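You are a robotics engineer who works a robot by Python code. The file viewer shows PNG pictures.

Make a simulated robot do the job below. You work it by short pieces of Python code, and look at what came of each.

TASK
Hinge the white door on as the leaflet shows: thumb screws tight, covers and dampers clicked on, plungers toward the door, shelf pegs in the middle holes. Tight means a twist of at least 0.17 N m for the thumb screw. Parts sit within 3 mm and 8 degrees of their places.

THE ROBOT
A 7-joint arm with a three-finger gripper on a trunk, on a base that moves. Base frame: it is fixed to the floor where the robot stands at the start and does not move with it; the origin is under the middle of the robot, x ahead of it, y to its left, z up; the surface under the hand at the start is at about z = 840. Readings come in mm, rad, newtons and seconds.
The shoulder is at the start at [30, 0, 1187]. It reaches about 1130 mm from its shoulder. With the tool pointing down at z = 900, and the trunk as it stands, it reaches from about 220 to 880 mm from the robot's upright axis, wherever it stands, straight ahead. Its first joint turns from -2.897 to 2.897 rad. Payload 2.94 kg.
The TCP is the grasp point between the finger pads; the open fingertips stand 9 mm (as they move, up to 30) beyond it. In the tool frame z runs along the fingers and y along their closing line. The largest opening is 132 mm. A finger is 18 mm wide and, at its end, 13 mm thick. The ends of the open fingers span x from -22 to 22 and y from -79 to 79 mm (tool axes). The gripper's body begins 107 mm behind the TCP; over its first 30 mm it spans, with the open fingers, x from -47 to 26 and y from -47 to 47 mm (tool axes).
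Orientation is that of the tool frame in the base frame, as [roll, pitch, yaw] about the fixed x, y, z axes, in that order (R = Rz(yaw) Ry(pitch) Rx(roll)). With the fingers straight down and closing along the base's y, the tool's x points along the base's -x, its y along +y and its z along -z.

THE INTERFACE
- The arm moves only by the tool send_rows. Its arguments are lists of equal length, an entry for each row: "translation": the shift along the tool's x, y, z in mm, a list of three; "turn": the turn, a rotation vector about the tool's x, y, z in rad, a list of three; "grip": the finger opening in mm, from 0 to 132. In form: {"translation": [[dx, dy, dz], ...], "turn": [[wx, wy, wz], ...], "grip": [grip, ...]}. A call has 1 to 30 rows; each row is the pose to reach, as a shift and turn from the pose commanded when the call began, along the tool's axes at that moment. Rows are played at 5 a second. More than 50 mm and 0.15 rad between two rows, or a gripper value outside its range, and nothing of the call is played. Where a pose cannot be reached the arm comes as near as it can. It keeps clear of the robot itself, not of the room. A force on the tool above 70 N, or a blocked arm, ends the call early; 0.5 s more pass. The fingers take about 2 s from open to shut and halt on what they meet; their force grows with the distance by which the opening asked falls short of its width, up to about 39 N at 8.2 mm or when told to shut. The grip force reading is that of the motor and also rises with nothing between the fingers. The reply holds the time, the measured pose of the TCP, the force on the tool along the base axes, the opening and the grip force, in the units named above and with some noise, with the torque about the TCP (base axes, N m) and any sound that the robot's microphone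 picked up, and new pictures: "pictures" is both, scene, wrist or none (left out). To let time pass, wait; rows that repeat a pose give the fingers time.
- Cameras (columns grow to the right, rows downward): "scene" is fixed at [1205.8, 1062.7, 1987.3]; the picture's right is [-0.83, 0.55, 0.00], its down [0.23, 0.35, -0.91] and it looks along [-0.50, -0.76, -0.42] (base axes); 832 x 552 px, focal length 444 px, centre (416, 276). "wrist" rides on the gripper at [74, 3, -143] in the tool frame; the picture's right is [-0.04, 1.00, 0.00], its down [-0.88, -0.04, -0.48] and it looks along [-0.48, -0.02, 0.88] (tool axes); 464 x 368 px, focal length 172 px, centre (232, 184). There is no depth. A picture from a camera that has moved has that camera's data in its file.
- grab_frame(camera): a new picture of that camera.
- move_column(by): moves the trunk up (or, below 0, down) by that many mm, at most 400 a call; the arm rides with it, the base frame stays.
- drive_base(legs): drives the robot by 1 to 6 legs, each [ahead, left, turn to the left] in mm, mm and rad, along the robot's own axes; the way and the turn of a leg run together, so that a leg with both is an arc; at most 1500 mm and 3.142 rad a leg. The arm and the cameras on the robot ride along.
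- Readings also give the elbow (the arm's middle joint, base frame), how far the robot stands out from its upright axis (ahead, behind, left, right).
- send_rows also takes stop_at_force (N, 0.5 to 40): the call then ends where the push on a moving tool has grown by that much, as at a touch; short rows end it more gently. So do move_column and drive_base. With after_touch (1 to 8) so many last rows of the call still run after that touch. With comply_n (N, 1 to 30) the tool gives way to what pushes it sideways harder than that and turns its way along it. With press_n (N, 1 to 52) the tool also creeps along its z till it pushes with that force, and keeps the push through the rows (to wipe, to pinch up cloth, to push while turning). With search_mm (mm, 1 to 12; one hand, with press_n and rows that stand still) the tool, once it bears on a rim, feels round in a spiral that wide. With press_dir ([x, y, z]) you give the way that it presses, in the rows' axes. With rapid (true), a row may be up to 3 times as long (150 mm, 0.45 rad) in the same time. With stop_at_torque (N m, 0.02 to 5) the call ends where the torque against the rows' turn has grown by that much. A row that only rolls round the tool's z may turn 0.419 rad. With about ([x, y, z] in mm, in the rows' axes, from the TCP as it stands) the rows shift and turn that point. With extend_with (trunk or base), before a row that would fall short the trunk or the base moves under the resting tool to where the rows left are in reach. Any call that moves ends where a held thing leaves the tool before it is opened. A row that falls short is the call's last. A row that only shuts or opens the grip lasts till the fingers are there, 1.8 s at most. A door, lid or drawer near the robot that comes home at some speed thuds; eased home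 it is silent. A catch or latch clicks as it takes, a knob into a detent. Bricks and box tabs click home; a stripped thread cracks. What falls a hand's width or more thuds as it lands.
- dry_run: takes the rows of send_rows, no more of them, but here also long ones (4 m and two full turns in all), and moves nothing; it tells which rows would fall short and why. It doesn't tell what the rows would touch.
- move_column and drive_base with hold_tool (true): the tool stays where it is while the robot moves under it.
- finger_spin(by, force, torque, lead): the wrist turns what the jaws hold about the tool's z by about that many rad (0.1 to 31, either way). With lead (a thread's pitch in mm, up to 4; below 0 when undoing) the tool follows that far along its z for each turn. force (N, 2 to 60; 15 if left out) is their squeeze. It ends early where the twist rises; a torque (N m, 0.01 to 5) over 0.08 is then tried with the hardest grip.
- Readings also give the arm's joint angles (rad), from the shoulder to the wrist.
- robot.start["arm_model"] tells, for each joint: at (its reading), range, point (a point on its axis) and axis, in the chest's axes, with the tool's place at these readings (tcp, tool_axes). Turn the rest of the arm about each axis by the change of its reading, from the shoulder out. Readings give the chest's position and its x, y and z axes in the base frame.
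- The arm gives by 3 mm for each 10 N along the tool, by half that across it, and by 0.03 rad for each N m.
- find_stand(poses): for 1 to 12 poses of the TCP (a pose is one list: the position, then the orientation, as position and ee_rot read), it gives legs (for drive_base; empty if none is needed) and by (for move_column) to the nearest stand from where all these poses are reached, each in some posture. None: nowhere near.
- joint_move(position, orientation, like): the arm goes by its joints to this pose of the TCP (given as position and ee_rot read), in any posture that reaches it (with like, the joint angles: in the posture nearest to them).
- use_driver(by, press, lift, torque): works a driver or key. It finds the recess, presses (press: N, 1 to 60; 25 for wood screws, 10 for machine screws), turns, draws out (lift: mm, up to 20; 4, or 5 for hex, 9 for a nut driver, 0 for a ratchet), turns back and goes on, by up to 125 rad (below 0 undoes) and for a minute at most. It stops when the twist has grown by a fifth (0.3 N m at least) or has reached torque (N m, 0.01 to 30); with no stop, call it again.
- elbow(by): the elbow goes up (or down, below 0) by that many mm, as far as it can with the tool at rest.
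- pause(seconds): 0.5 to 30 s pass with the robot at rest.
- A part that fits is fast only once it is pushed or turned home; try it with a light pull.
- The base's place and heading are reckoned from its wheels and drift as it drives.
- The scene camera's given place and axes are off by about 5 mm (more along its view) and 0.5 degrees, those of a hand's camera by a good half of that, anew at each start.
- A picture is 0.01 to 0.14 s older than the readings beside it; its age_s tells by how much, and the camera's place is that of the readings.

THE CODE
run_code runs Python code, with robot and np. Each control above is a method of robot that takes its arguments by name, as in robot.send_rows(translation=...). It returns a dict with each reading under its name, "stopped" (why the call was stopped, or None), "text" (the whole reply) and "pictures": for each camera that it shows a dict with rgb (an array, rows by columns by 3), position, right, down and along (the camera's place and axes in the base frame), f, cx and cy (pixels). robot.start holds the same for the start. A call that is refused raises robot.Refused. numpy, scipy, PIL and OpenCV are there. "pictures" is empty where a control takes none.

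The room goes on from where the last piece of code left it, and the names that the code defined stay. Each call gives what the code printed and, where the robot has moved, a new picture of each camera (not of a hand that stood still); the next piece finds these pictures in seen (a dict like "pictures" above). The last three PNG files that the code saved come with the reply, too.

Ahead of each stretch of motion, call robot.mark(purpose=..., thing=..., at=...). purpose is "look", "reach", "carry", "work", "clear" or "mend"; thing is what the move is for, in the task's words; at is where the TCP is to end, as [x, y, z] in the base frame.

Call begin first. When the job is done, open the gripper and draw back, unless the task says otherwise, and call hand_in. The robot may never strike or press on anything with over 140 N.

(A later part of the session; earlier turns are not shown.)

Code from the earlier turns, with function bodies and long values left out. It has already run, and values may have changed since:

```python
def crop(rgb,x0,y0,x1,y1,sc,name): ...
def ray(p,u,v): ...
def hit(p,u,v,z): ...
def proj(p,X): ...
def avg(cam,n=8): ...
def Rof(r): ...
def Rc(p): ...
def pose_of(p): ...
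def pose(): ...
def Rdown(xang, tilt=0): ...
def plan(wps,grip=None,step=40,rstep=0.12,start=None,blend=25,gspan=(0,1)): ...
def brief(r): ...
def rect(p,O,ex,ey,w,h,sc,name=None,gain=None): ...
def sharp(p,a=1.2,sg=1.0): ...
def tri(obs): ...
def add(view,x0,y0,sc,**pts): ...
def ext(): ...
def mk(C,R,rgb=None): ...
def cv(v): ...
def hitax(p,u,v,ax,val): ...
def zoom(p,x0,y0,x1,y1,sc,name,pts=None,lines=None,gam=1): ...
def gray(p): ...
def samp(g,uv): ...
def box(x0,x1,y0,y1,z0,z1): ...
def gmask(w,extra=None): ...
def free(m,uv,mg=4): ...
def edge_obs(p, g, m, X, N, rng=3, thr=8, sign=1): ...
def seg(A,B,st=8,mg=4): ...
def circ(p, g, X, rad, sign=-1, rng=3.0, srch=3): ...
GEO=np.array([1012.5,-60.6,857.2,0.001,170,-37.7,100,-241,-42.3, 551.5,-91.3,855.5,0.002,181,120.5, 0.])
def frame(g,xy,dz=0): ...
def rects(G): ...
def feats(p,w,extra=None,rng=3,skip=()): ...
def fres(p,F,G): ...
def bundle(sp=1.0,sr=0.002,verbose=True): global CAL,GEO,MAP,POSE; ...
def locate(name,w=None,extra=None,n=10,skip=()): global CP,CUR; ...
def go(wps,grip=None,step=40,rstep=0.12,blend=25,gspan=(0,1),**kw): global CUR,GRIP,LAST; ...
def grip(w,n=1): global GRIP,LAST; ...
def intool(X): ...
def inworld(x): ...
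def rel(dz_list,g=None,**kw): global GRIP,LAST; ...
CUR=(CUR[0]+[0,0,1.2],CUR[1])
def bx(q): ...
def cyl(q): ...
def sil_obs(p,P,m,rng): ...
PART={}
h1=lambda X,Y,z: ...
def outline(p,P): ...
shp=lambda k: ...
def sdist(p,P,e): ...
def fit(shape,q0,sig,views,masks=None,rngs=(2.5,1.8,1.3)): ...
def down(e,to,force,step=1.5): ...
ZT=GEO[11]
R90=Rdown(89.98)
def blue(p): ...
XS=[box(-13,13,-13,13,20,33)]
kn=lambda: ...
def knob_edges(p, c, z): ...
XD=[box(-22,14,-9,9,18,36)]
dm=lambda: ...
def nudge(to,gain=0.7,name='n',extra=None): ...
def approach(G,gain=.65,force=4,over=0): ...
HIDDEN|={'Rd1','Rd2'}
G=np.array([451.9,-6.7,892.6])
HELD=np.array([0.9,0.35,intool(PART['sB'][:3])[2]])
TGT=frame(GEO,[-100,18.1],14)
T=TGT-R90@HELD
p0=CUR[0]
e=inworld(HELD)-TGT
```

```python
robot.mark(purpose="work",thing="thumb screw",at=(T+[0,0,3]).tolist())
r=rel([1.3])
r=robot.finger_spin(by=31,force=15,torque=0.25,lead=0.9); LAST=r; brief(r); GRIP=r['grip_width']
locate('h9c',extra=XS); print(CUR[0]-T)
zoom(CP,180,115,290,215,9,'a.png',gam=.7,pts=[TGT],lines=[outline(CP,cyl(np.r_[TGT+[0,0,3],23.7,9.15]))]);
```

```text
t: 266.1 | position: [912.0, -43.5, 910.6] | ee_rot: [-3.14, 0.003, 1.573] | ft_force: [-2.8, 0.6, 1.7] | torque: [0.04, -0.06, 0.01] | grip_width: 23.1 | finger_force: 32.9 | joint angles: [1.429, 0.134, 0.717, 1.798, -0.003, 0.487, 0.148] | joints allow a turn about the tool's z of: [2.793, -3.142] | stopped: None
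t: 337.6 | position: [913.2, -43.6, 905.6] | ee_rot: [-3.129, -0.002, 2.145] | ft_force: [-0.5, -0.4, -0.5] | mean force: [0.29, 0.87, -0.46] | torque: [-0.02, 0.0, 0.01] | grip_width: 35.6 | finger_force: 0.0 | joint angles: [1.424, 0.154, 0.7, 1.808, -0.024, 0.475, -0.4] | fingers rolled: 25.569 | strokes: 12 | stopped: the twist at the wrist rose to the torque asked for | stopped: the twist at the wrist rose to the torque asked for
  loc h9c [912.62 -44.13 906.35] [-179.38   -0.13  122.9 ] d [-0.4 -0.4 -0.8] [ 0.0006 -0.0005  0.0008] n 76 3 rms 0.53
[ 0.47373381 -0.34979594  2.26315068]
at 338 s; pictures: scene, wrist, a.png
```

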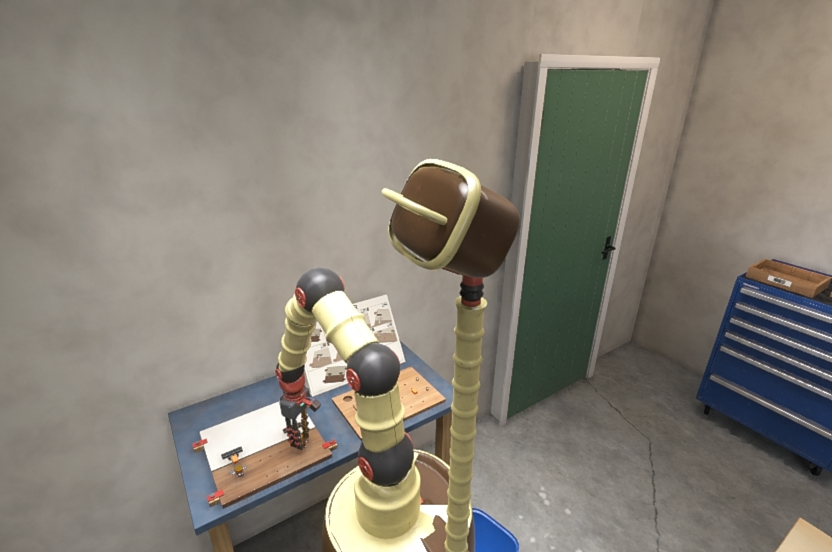

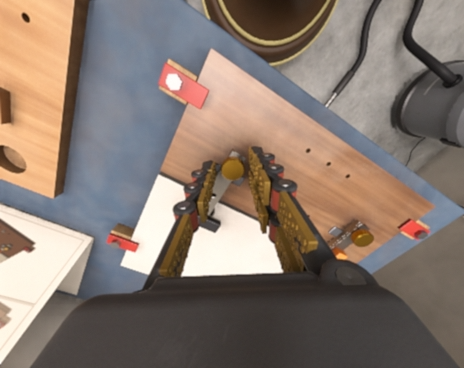

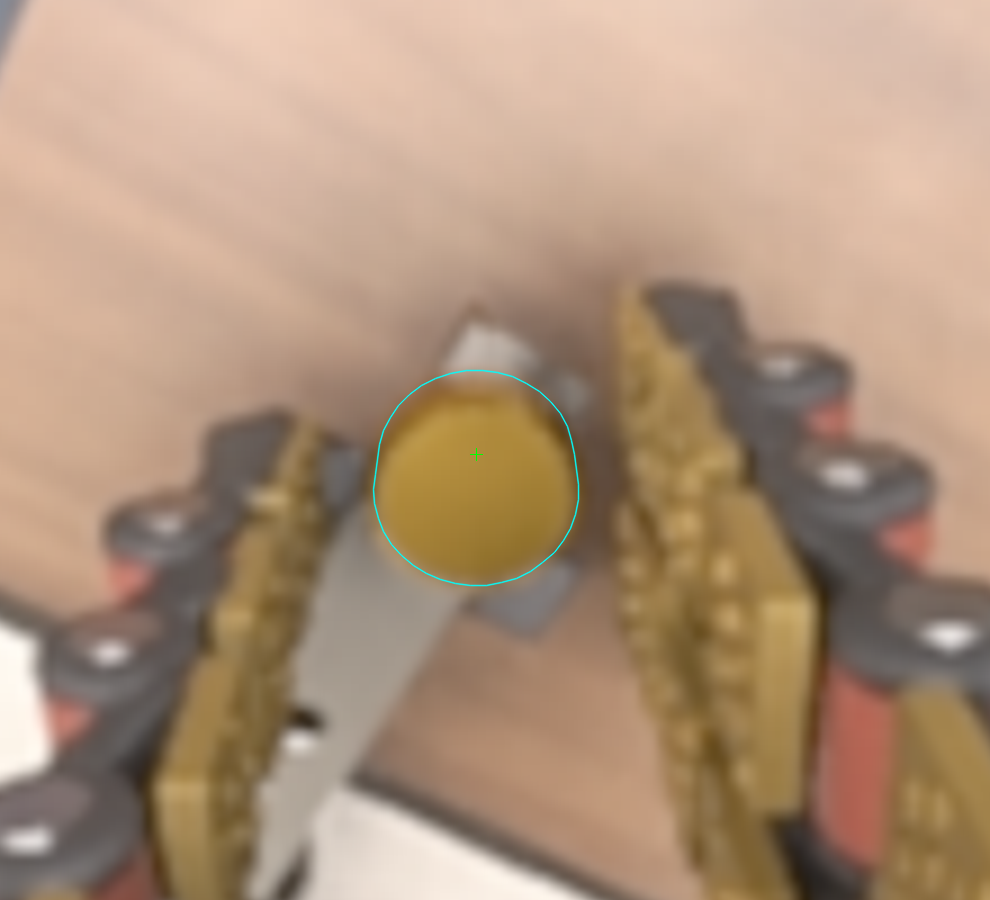

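```python
G=np.array([451.8,-65.9,888.2])
robot.mark(purpose="reach",thing="damper",at=G.tolist())
p0=CUR[0]
r=go([(p0+[0,0,26],None),(p0+[-35,0,46],Rdown(118)),(G+[30,0,62],R90),(G+[0,0,50],R90),(G+[0,0,24],R90)],grip=30,gspan=(.25,.7),blend=15)
locate('t11')
r=approach(G,force=6)
DB=np.array([452.1,-65.9,ZT,0,16,24,12])
locate('g10'); zoom(CP,180,125,290,215,9,'a.png',lines=[outline(CP,bx(DB))]); print(intool(DB[:3]))
```

```text
t: 341.7 | position: [451.5, -65.1, 913.3] | ee_rot: [-3.136, 0.001, 1.567] | ft_force: [0.0, -1.1, 0.3] | torque: [-0.02, 0.01, -0.02] | grip_width: 31.7 | finger_force: 0.1 | joint angles: [2.264, 0.463, 0.55, 1.415, -0.003, 0.703, -0.682] | joints allow a turn about the tool's z of: [3.665, -2.269] | stopped: None
  loc t11 [450.87 -64.69 913.16] [-179.82    0.1    89.84] d [-0.2  0.5 -1.4] [ 0.0003 -0.0005  0.0002] n 60 0 rms 0.32
t: 343.6 | position: [450.4, -65.3, 887.4] | ee_rot: [-3.138, 0.001, 1.567] | ft_force: [0.1, 0.5, -0.2] | torque: [0.0, -0.01, 0.03] | grip_width: 31.7 | finger_force: 0.1 | joint angles: [2.264, 0.499, 0.564, 1.401, -0.003, 0.668, -0.681] | joints allow a turn about the tool's z of: [3.665, -2.269] | stopped: None
  loc g10 [451.71 -65.43 887.9 ] [-179.83   -0.07   89.84] d [-0.6  0.6  0.5] [ 0.0001 -0.0002  0.0007] n 50 0 rms 0.28
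[-0.51222509  0.49083295 31.70698155]
at 344 s; pictures: scene, wrist, a.png
```

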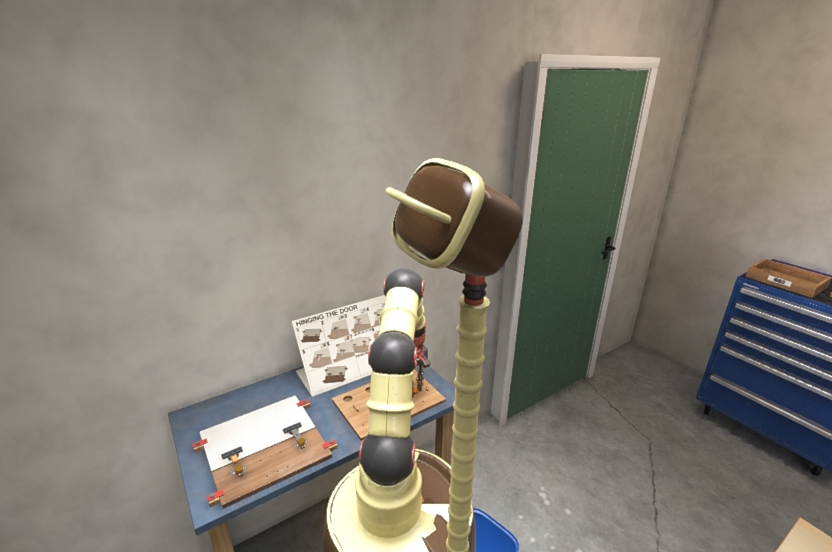

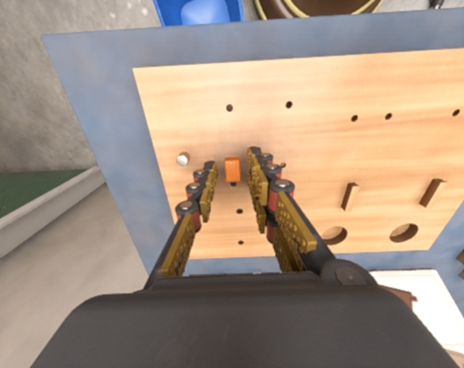

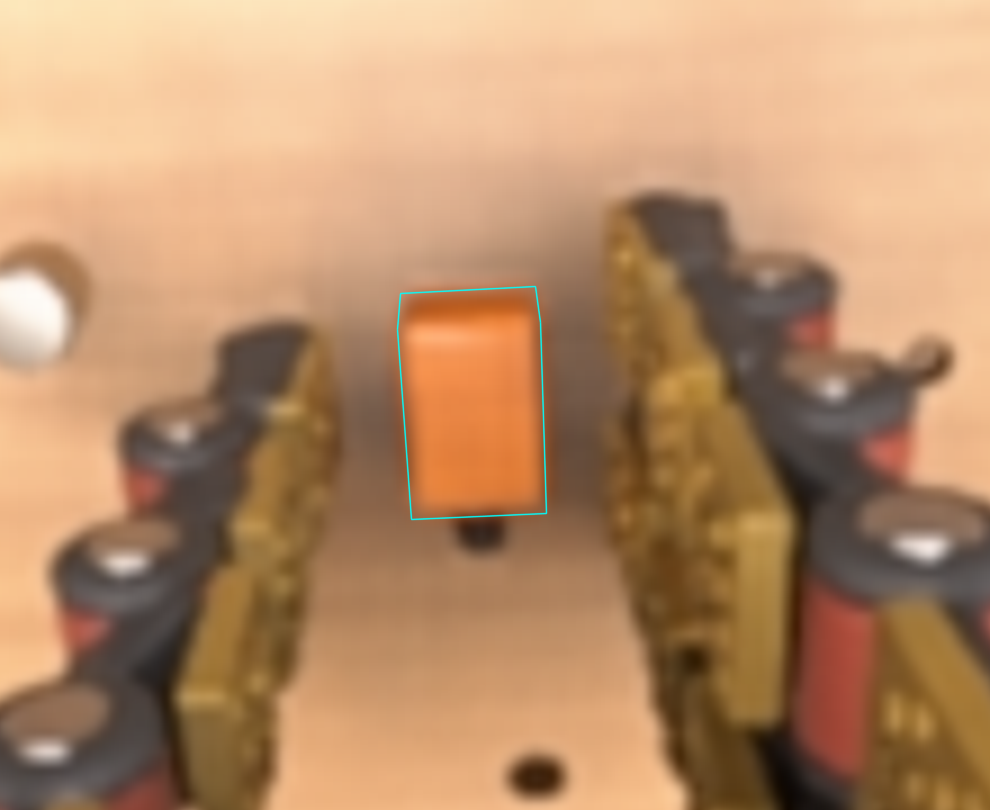

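```python
r=grip(4)
locate('g10c'); HELD=intool(DB[:3]); print(HELD); HELD[1]=0.4
TGT=frame(GEO,[-99.9,-27.6],13.4); T=TGT-R90@HELD; print(T)
robot.mark(purpose="carry",thing="damper",at=T.tolist())
p0=CUR[0]
r=go([(p0+[0,0,14],None)],step=6)
r=go([(p0+[10,0,62],R90),(T+[-25,0,52],R90),(T+[0,0,42],R90),(T+[0,0,18],R90)],blend=15)
locate('h10',extra=XD); print(inworld(HELD)-TGT)
zoom(CP,180,115,290,215,9,'a.png',gam=.9,pts=[TGT],lines=[outline(CP,dm())]);
```

```text
t: 344.7 | position: [450.1, -65.2, 887.9] | ee_rot: [-3.139, 0.0, 1.568] | ft_force: [0.1, 0.2, 0.1] | mean force: [0.14, -0.14, -0.01] | torque: [0.0, -0.03, 0.0] | grip_width: 16.1 | finger_force: 36.4 | joint angles: [2.264, 0.501, 0.564, 1.401, -0.002, 0.672, -0.682] | joints allow a turn about the tool's z of: [3.665, -2.269] | stopped: None
  loc g10c [451.21 -65.22 888.09] [-179.91    0.02   89.83] d [-0.4 -0.5 -0.1] [ 0.0003  0.0003 -0.0005] n 49 0 rms 0.25
[-0.66662596  0.94227925 31.8960262 ]
[912.17945293 -87.91194076 903.69789176]
t: 346.0 | position: [452.2, -65.2, 902.5] | ee_rot: [-3.137, 0.0, 1.568] | ft_force: [0.8, 0.8, 0.0] | torque: [0.04, 0.01, 0.06] | grip_width: 16.1 | finger_force: 39.1 | joint angles: [2.262, 0.48, 0.555, 1.41, -0.003, 0.691, -0.681] | joints allow a turn about the tool's z of: [3.665, -2.269] | stopped: None
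t: 350.1 | position: [913.8, -87.6, 921.1] | ee_rot: [-3.137, 0.0, 1.568] | ft_force: [-1.0, -0.3, 0.6] | torque: [-0.04, -0.05, -0.03] | grip_width: 16.1 | finger_force: 38.7 | joint angles: [1.44, 0.215, 0.656, 1.705, -0.007, 0.564, 0.145] | joints allow a turn about the tool's z of: [2.793, -3.142] | stopped: None
  loc h10 [913.11 -88.43 921.06] [-179.79   -0.03   89.82] d [-0.1 -0.9  1.4] [ 0.0008 -0.0018 -0.0022] n 115 6 rms 0.36
[ 0.81436679 -0.50710122 17.36005872]
at 350 s; pictures: scene, wrist, a.png
```

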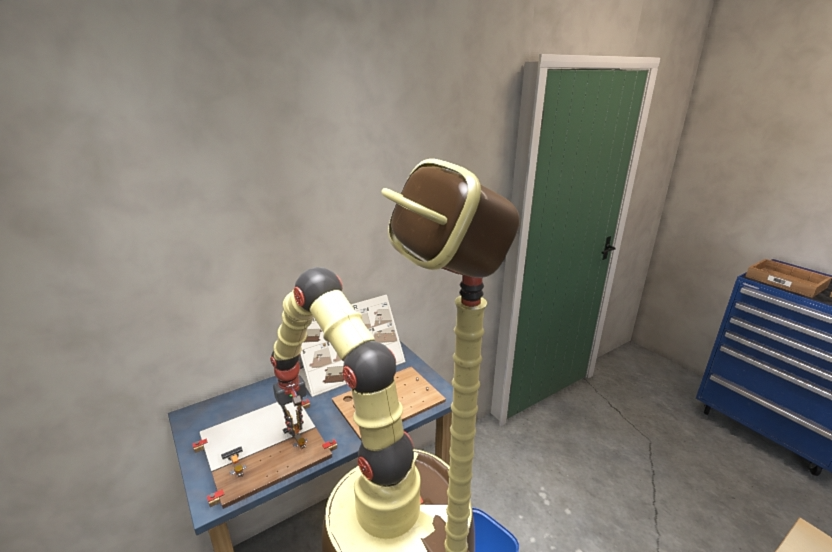

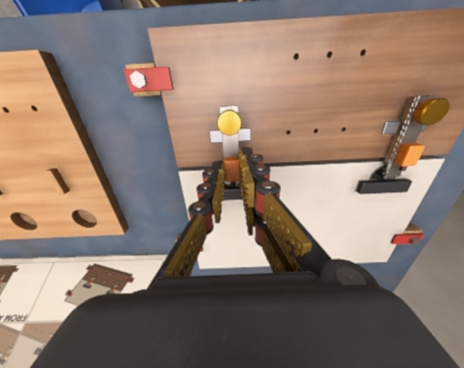

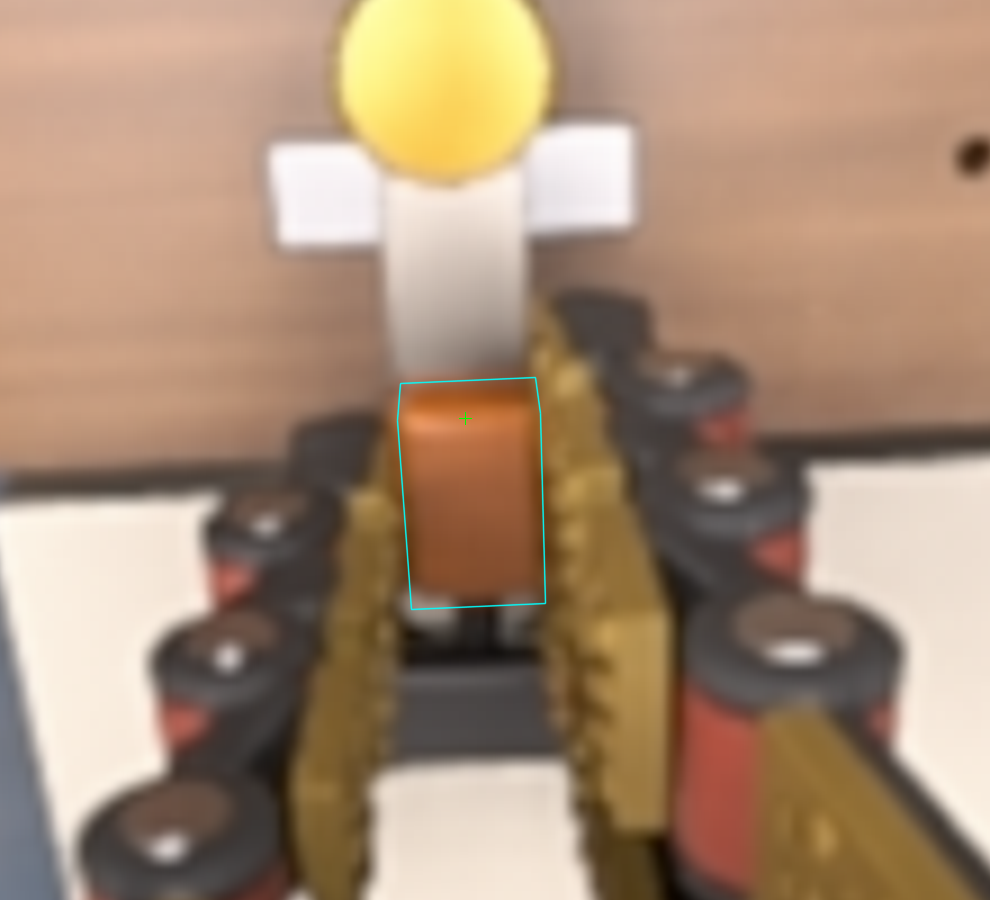

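```python
HELD[0]=-.3; e=inworld(HELD)-TGT
r=down(e*[.7,.7,1],-4,12,step=2)
locate('h10b',extra=XD); print(inworld(HELD)-TGT)
```

```text
t: 353.0 | position: [912.1, -87.9, 901.8] | ee_rot: [-3.137, 0.001, 1.568] | ft_force: [-1.2, 1.2, 8.1] | torque: [0.07, 0.02, 0.03] | grip_width: 16.1 | finger_force: 38.9 | joint angles: [1.44, 0.243, 0.672, 1.693, -0.01, 0.531, 0.15] | joints allow a turn about the tool's z of: [2.793, -3.142] | heard: snap | stopped: None
  loc h10b [912.14 -88.02 903.43] [-179.68    0.07   89.79] d [-0.8  0.3  0.8] [ 0.0001 -0.0002 -0.0018] n 106 6 rms 0.45
[-0.21680237  0.22541205 -0.27345887]
at 353 s; pictures: scene, wrist
```

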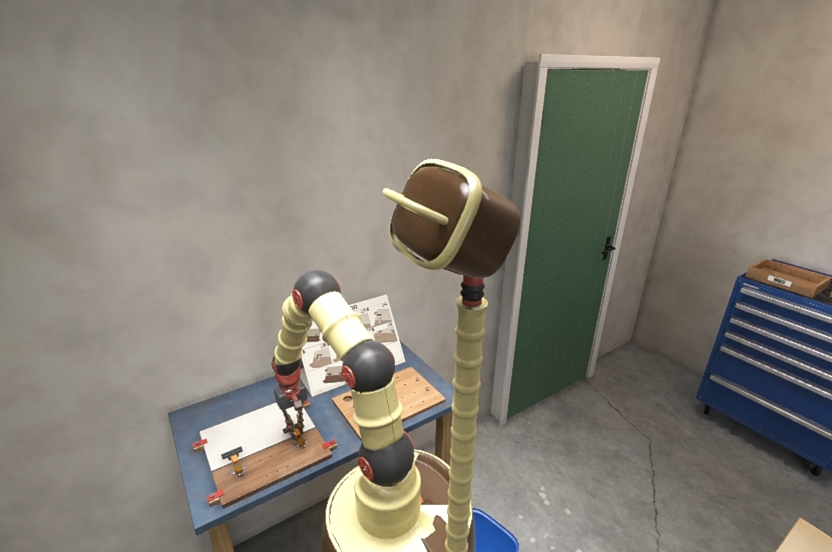

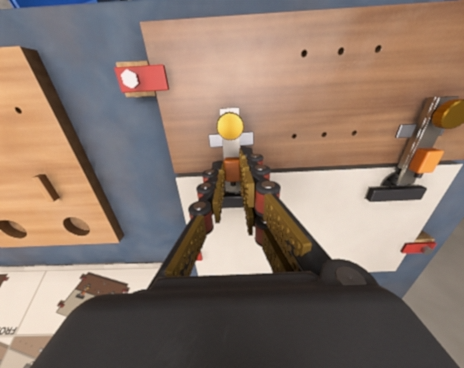

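```python
robot.mark(purpose="work",thing="damper",at=T.tolist())
r=rel([-3,-5,-5.7])
locate('h10c',extra=XD); print(inworld(HELD)-TGT)
for k in ['gA','gB']: PART[k]=fit(cyl,PART[k],[5,5,.3,5,2],['t1','t4','g3u','t6','g5','g7','t9','g8','t11','g10'])
zoom(cv('g7'),0,60,90,190,9,'a.png',lines=[outline(cv('g7'),shp(k)) for k in ['gA','gB']]);
```

```text
t: 353.8 | position: [912.1, -87.9, 901.9] | ee_rot: [-3.137, 0.001, 1.568] | ft_force: [-1.0, -1.3, -5.7] | torque: [-0.09, 0.04, -0.01] | grip_width: 16.1 | finger_force: 38.7 | joint angles: [1.44, 0.237, 0.672, 1.696, -0.01, 0.531, 0.148] | joints allow a turn about the tool's z of: [2.793, -3.142] | stopped: None
  loc h10c [912.15 -88.03 903.46] [-179.68    0.01   89.8 ] d [-0.8  0.3  0.8] [ 0.0002 -0.0001 -0.0017] n 106 6 rms 0.48
[-0.20913408  0.24446128 -0.23925033]
  fit [ 402.17 -121.14  856.35   11.34   11.62] [45, 38, 44, 45, 50, 55, 41, 45, 0, 0] 1.16
  fit [402.13 -51.18 856.31  11.47  11.11] [38, 42, 45, 41, 48, 46, 50, 27, 34, 39] 1.31
at 354 s; pictures: scene, wrist, a.png
```

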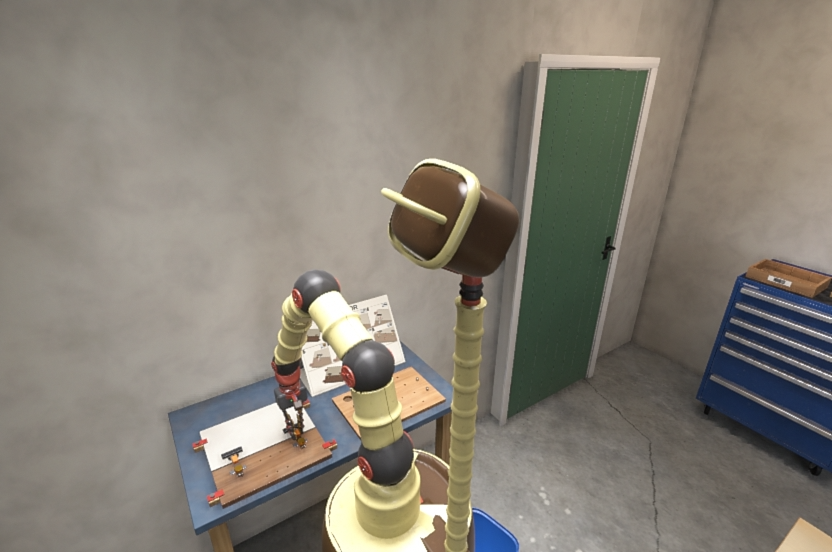

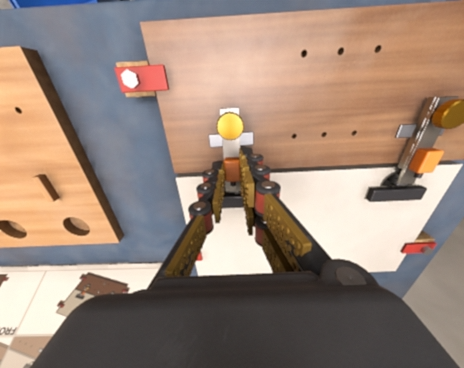

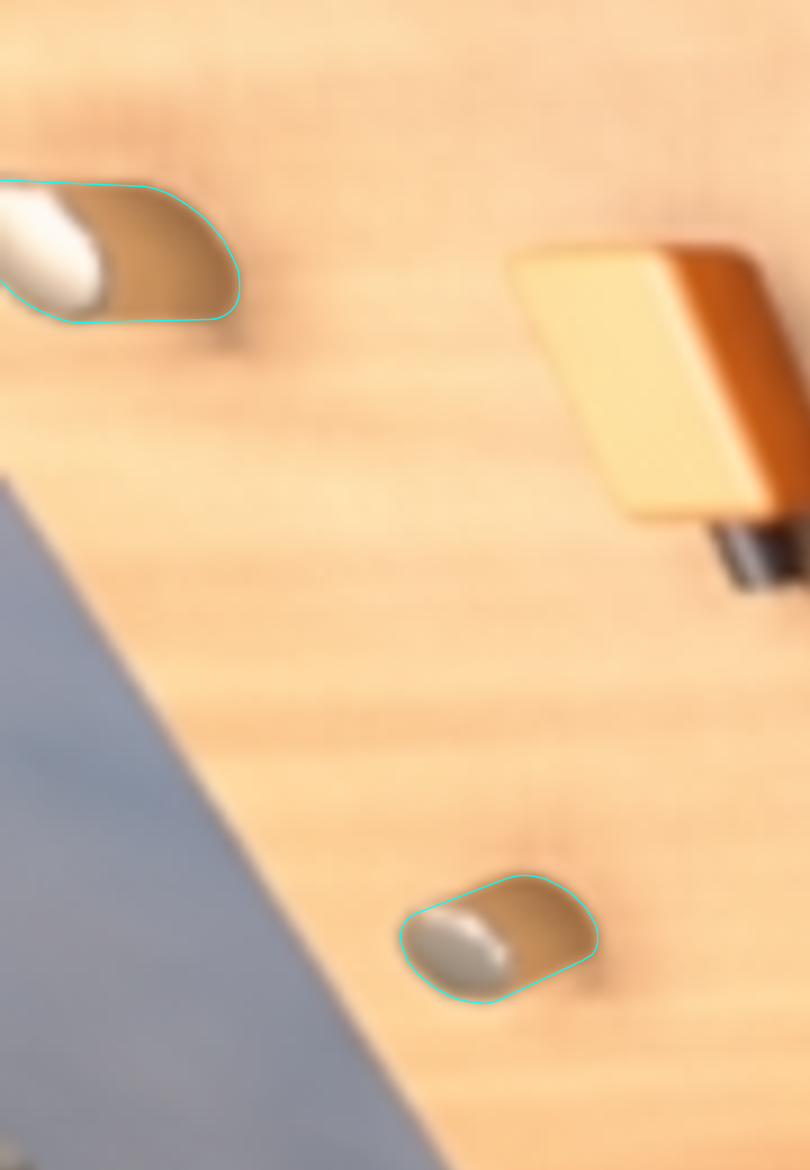

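```python
robot.mark(purpose="clear",thing="damper",at=(T+[0,0,30]).tolist())
r=rel([1.4,1.6,1.6],[12,22,27])
G=np.array([401.4,-121.7,887.8])
robot.mark(purpose="reach",thing="shelf peg",at=G.tolist())
r=go([(T+[0,0,28],R90),(T+[-40,0,48],R90),(G+[30,0,62],R90),(G+[0,0,50],R90),(G+[0,0,24],R90)],blend=15)
locate('t12')
r=approach(G,force=6)
locate('g11'); zoom(CP,190,130,280,200,11,'a.png',lines=[outline(CP,shp('gA'))]); print(intool(PART['gA'][:3]))
```

```text
t: 355.2 | position: [911.2, -88.0, 903.8] | ee_rot: [-3.139, 0.005, 1.568] | ft_force: [-0.1, -0.2, -0.3] | torque: [-0.06, -0.02, 0.03] | grip_width: 26.7 | finger_force: 0.1 | joint angles: [1.442, 0.234, 0.674, 1.7, -0.003, 0.524, 0.141] | joints allow a turn about the tool's z of: [2.793, -3.142] | stopped: None
t: 359.4 | position: [402.6, -122.1, 909.2] | ee_rot: [3.139, -0.001, 1.577] | ft_force: [-0.4, 1.0, 0.7] | torque: [-0.02, -0.01, 0.0] | grip_width: 26.7 | finger_force: 0.1 | joint angles: [2.267, 0.653, 0.461, 1.187, 0.002, 0.841, -0.696] | joints allow a turn about the tool's z of: [3.665, -2.269] | stopped: None
  loc t12 [ 401.96 -121.85  910.63] [179.69  -0.21  90.34] d [-0.6  0.3 -0.2] [ 0.0002 -0.0003 -0.0008] n 27 0 rms 0.31
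t: 361.1 | position: [402.3, -122.2, 887.4] | ee_rot: [3.139, -0.001, 1.577] | ft_force: [0.6, -1.0, -0.2] | torque: [-0.02, 0.04, -0.01] | grip_width: 26.7 | finger_force: 0.0 | joint angles: [2.267, 0.682, 0.469, 1.176, 0.002, 0.813, -0.698] | joints allow a turn about the tool's z of: [3.665, -2.269] | stopped: None
  loc g11 [ 401.72 -122.31  888.42] [179.7   -0.2   90.44] d [-2.2  1.  -0.6] [ 0.0006 -0.0004  0.0004] n 23 0 rms 0.55
[ 1.05359387  0.29187733 32.07501918]
at 361 s; pictures: scene, wrist, a.png
```

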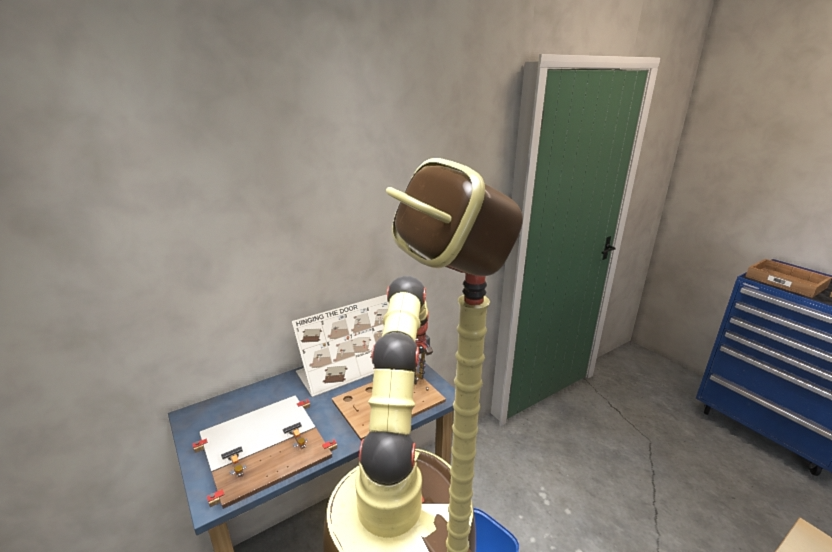

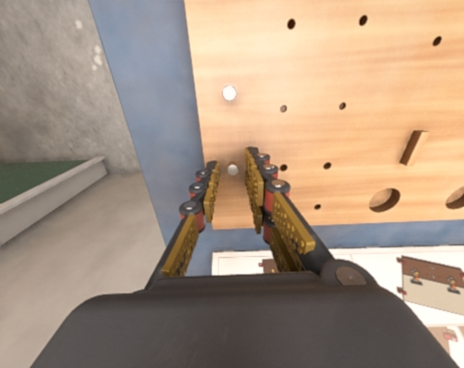

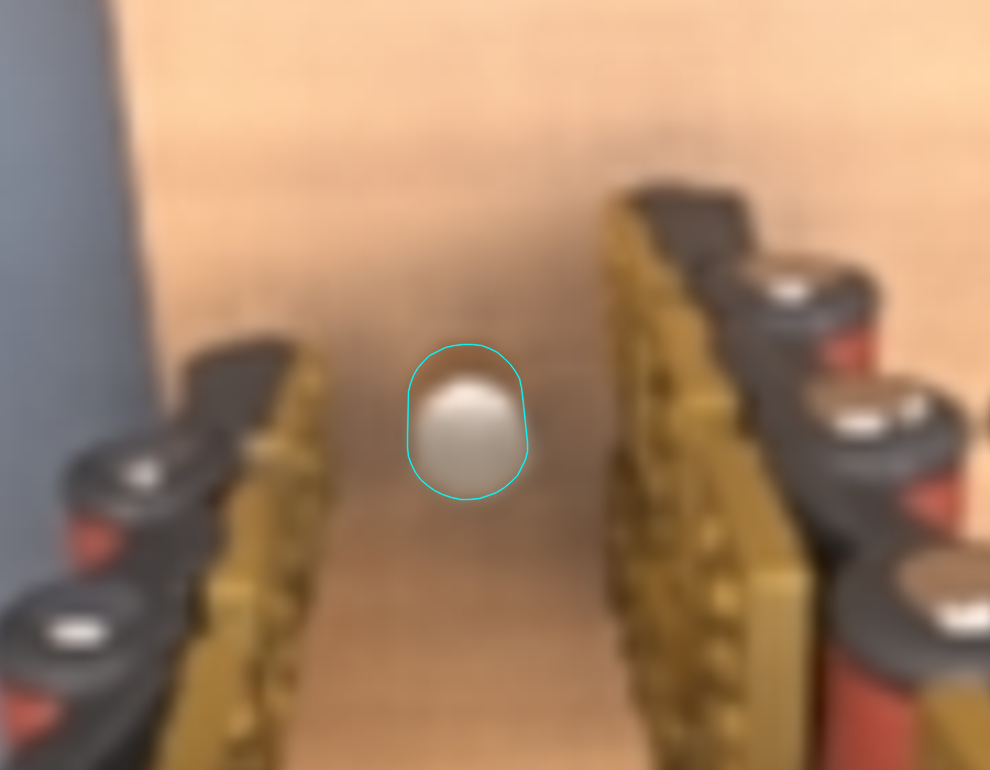

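```python
c0=circ(CP,CP['rgb'][...,2],PART['gA'][:3]+[0,0,11.8],5,sign=1)[0]; print(c0,intool(c0))
r=grip(5)
locate('g11c'); c1=circ(CP,CP['rgb'][...,2],PART['gA'][:3]+[0,0,11.8],5,sign=1)[0]; print(c1,intool(c1))
zoom(CP,190,130,280,200,11,'a.png',lines=[outline(CP,shp('gA'))],gam=.7); print(intool(PART['gA'][:3]))
```

```text
[ 402.44575611 -119.61813851  868.15453938] [ 2.61335335  0.6432337  20.2821399 ]
t: 362.6 | position: [401.9, -121.9, 887.5] | ee_rot: [3.139, -0.001, 1.577] | ft_force: [-0.6, 0.7, 0.4] | mean force: [-0.17, 0.07, -0.06] | torque: [0.03, -0.03, 0.02] | grip_width: 10.1 | finger_force: 20.7 | joint angles: [2.269, 0.682, 0.469, 1.176, 0.002, 0.813, -0.7] | joints allow a turn about the tool's z of: [3.665, -2.269] | stopped: None
  loc g11c [ 401.37 -122.15  888.56] [179.7   -0.16  90.44] d [-2.1  0.9 -0.5] [ 0.0005 -0.0006  0.0002] n 22 0 rms 0.54
[ 402.7264743  -120.55198787  868.15453938] [ 1.52914158  1.26455282 20.42015889]
[ 0.91394094  0.64023851 32.21538981]
at 363 s; pictures: scene, wrist, a.png
```

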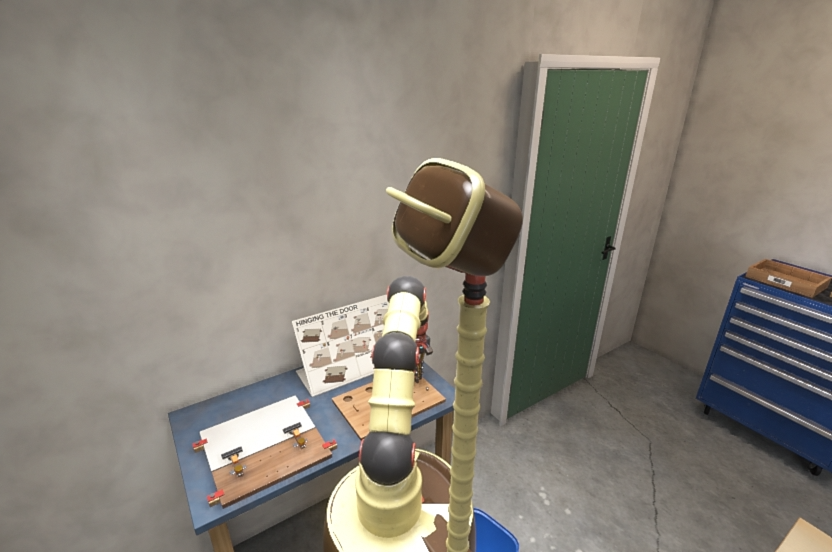

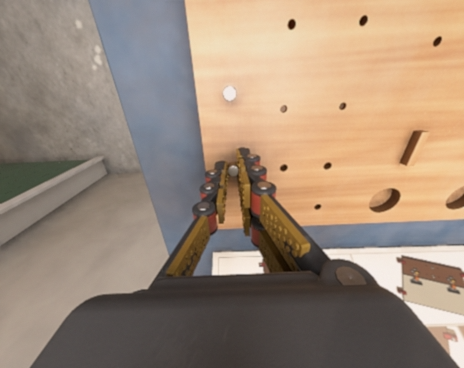

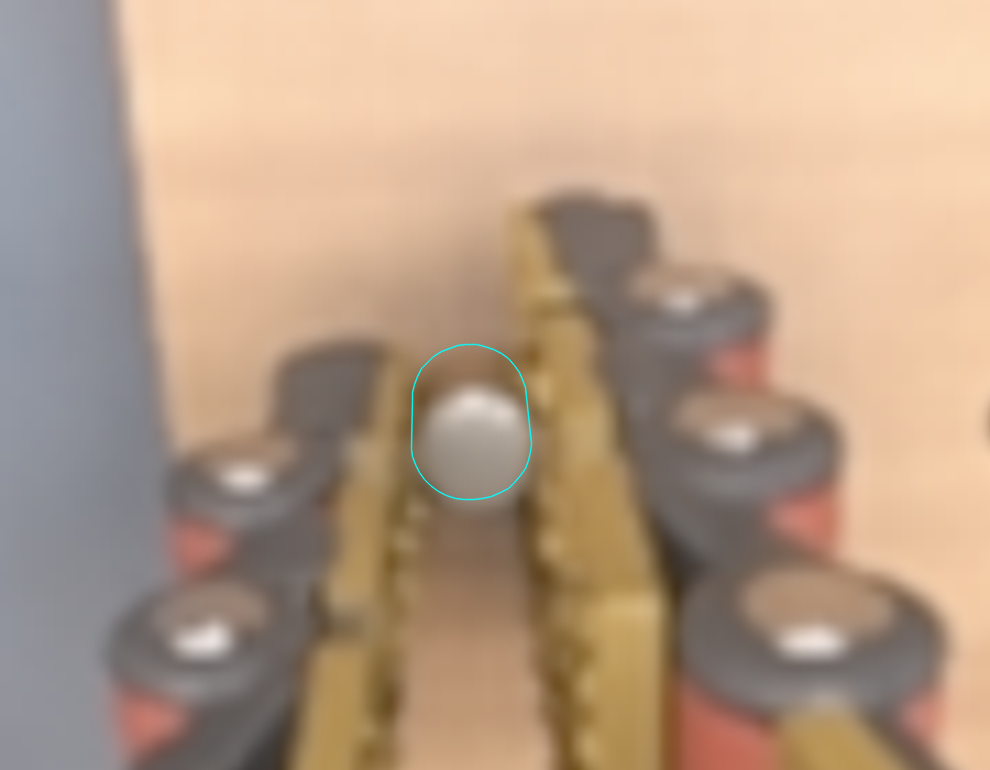

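```python
HELD=np.array([0.05,0.95,32.3])
TGT=frame(GEO,[0,0]); T=TGT-R90@HELD; print(T)
robot.mark(purpose="carry",thing="shelf peg",at=T.tolist())
p0=CUR[0]
r=go([(p0+[0,0,14],None)],step=6)
r=go([(p0+[10,0,62],R90),(T+[-25,0,58],R90),(T+[0,0,45],R90),(T+[0,0,19],R90)],blend=15)
locate('h11'); print(inworld(HELD)-TGT)
pg=lambda:cyl(np.r_[inworld(HELD),11.4,11.8])
zoom(CP,190,130,280,200,11,'a.png',gam=.7,pts=[TGT],lines=[outline(CP,pg())]);
```

```text
[1011.54132073  -61.07227386  890.70186557]
t: 363.7 | position: [402.1, -122.8, 902.0] | ee_rot: [3.139, -0.001, 1.577] | ft_force: [-0.6, 0.6, -0.3] | torque: [-0.01, -0.01, -0.02] | grip_width: 10.1 | finger_force: 19.9 | joint angles: [2.269, 0.667, 0.463, 1.182, 0.002, 0.831, -0.7] | joints allow a turn about the tool's z of: [3.665, -2.269] | stopped: None
t: 368.7 | position: [1011.5, -65.3, 906.3] | ee_rot: [3.142, 0.003, 1.569] | ft_force: [0.5, 0.1, -0.5] | torque: [-0.02, -0.03, 0.03] | grip_width: 10.1 | finger_force: 19.9 | joint angles: [1.239, 0.229, 0.677, 1.693, -0.002, 0.534, 0.34] | joints allow a turn about the tool's z of: [2.618, -3.316] | stopped: None
  loc h11 [1012.23  -64.74  906.93] [-179.99    0.13   89.85] d [ 0.7 -0.4 -0.5] [ 0.0006 -0.0001 -0.0009] n 93 4 rms 0.44
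[ 0.68590359 -3.7423946  16.22875455]
at 369 s; pictures: scene, wrist, a.png
```

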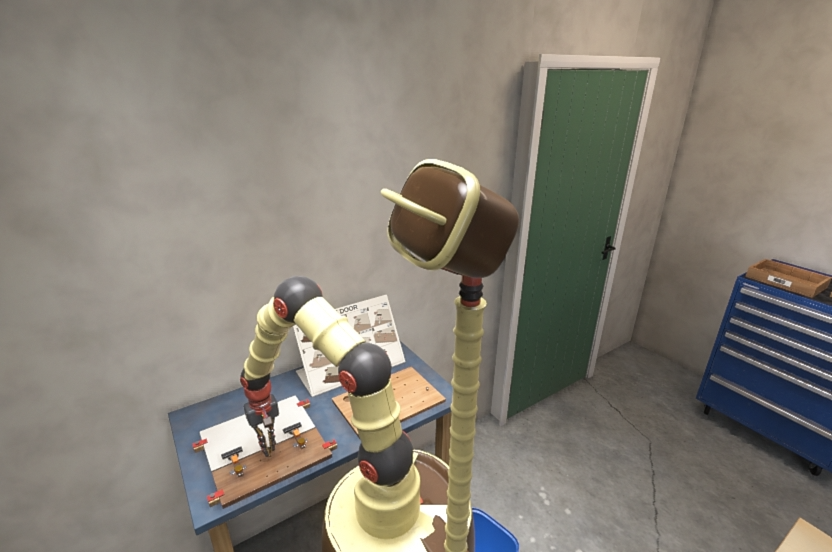

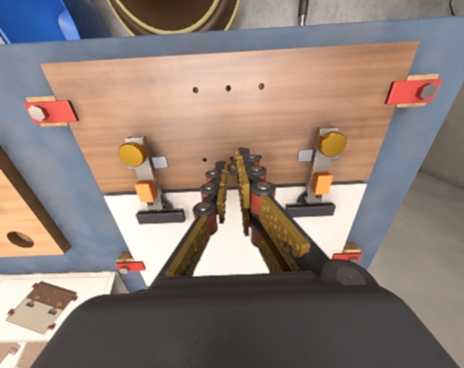

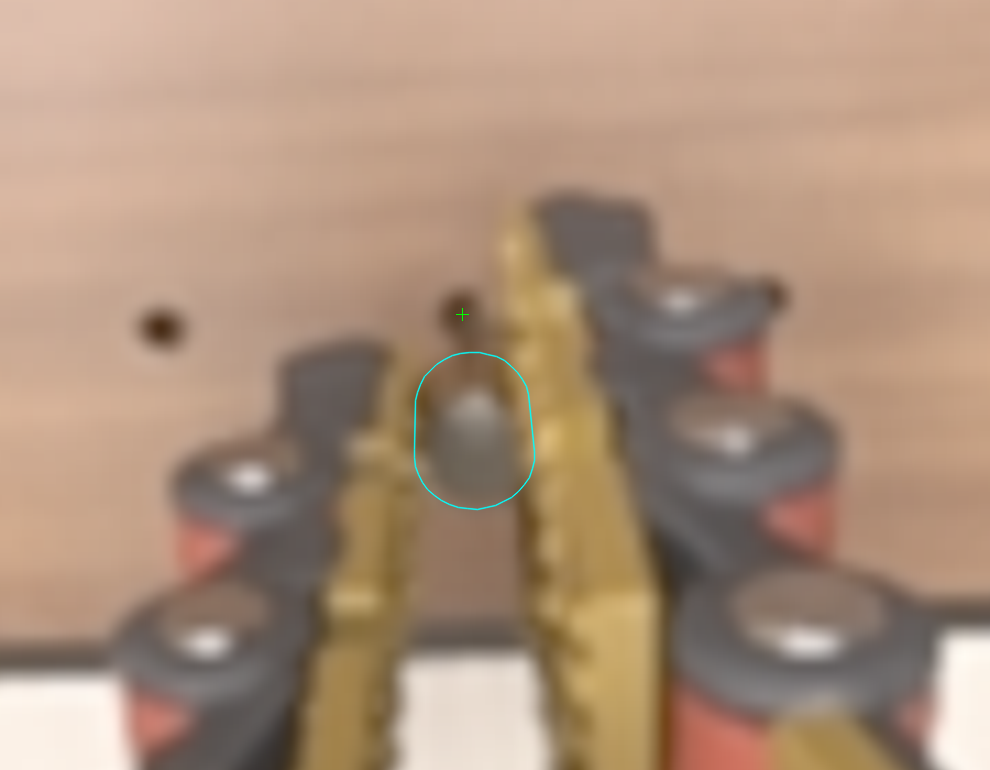

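```python
HIDDEN|={'f2'}
e=nudge(12,gain=.8)
r=down(e*[.8,.8,1],-4,9,step=2)
locate('h11b'); print(inworld(HELD)-TGT)
zoom(CP,190,130,280,200,11,'a.png',gam=.7,pts=[TGT],lines=[outline(CP,pg())]);
```

```text
t: 369.9 | position: [1011.6, -59.7, 901.6] | ee_rot: [-3.14, 0.003, 1.569] | ft_force: [0.4, -0.5, -0.5] | torque: [0.01, -0.01, 0.01] | grip_width: 10.1 | finger_force: 19.3 | joint angles: [1.239, 0.229, 0.684, 1.7, -0.003, 0.524, 0.344] | joints allow a turn about the tool's z of: [2.618, -3.316] | stopped: None
  loc n [1011.46  -61.2   903.04] [-179.96    0.15   89.82] d [ 0.4 -0.   0.4] [ 0.0006 -0.0008 -0.0004] n 89 3 rms 0.32
  err [-0.1  -0.21 12.34]
t: 372.1 | position: [1011.5, -60.8, 889.4] | ee_rot: [-3.14, 0.005, 1.569] | ft_force: [-1.1, 1.4, 8.0] | torque: [0.05, -0.01, -0.01] | grip_width: 10.1 | finger_force: 19.9 | joint angles: [1.239, 0.251, 0.695, 1.688, -0.005, 0.499, 0.346] | joints allow a turn about the tool's z of: [2.618, -3.316] | stopped: None
  loc h11b [1011.17  -61.66  889.8 ] [-179.95    0.2    89.76] d [ 0.   0.3 -0.1] [ 0.0006 -0.0004  0.0007] n 90 3 rms 0.39
[-0.40349076 -0.69753449 -0.90049553]
at 372 s; pictures: scene, wrist, a.png
```

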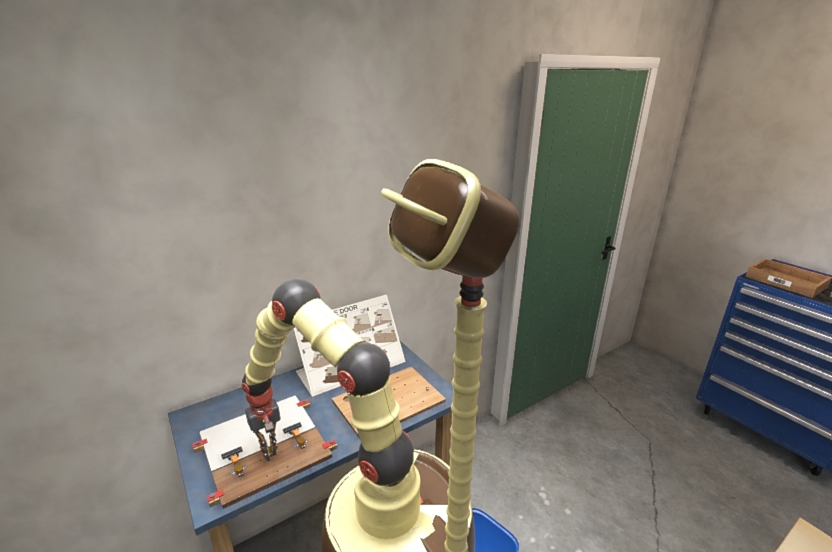

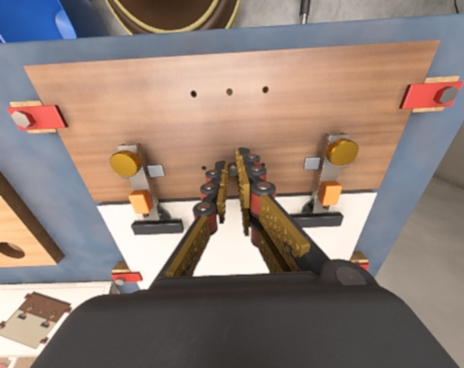

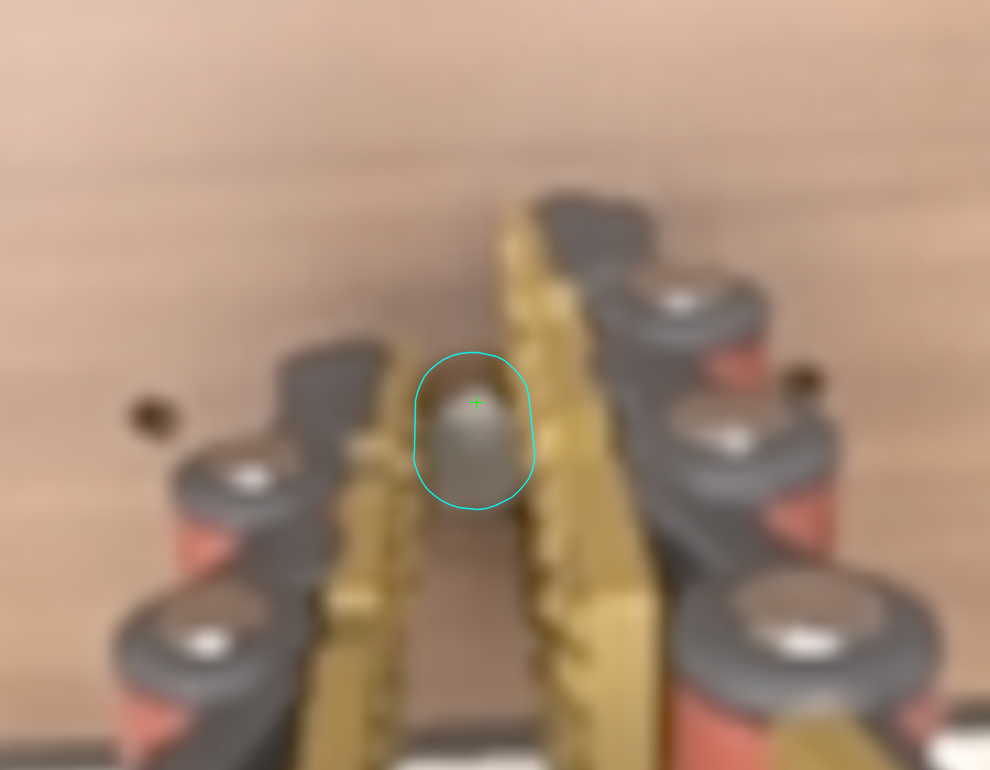

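```python
robot.mark(purpose="clear",thing="shelf peg",at=(T+[0,0,35]).tolist())
r=rel([-2.5,-3.3,-3.5,-3.5],[8,16,26,27])
G=np.array([401.3,-51.3,888.0])
robot.mark(purpose="reach",thing="shelf peg",at=G.tolist())
r=go([(T+[0,0,38],R90),(T+[-35,0,60],R90),(G+[30,0,62],R90),(G+[0,0,50],R90),(G+[0,0,24],R90)],blend=15)
locate('t13')
r=approach(G,force=6)
locate('g12'); zoom(CP,190,130,280,200,11,'a.png',lines=[outline(CP,shp('gB'))]); print(intool(PART['gB'][:3]))
```

```text
t: 373.4 | position: [1011.6, -60.7, 889.9] | ee_rot: [-3.139, 0.001, 1.566] | ft_force: [-0.3, -0.8, -0.4] | torque: [0.0, 0.04, -0.01] | grip_width: 26.3 | finger_force: 0.0 | joint angles: [1.237, 0.251, 0.693, 1.688, -0.007, 0.506, 0.347] | joints allow a turn about the tool's z of: [2.618, -3.316] | stopped: None
t: 378.5 | position: [401.6, -50.9, 911.6] | ee_rot: [-3.14, 0.001, 1.566] | ft_force: [-0.8, 0.0, -0.2] | torque: [-0.01, -0.01, -0.01] | grip_width: 26.3 | finger_force: 0.0 | joint angles: [2.339, 0.511, 0.536, 1.344, 0.0, 0.744, -0.757] | joints allow a turn about the tool's z of: [3.665, -2.094] | stopped: None
  loc t13 [401.54 -51.25 912.89] [-179.88   -0.01   89.78] d [-0.8 -0.3 -0.3] [0.0001 0.0002 0.0006] n 48 0 rms 0.28
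t: 380.3 | position: [402.2, -51.1, 888.4] | ee_rot: [-3.14, 0.001, 1.564] | ft_force: [-0.1, 0.4, -0.4] | torque: [-0.02, -0.03, 0.03] | grip_width: 26.3 | finger_force: 0.1 | joint angles: [2.339, 0.543, 0.55, 1.333, 0.0, 0.71, -0.757] | joints allow a turn about the tool's z of: [3.665, -2.094] | stopped: None
  loc g12 [401.87 -50.72 888.89] [-179.97   -0.02   89.79] d [-0.9  0.5  0. ] [ 0.0003 -0.0006  0.0007] n 43 0 rms 0.31
[-0.47747347  0.2784311  32.57742353]
at 380 s; pictures: scene, wrist, a.png
```

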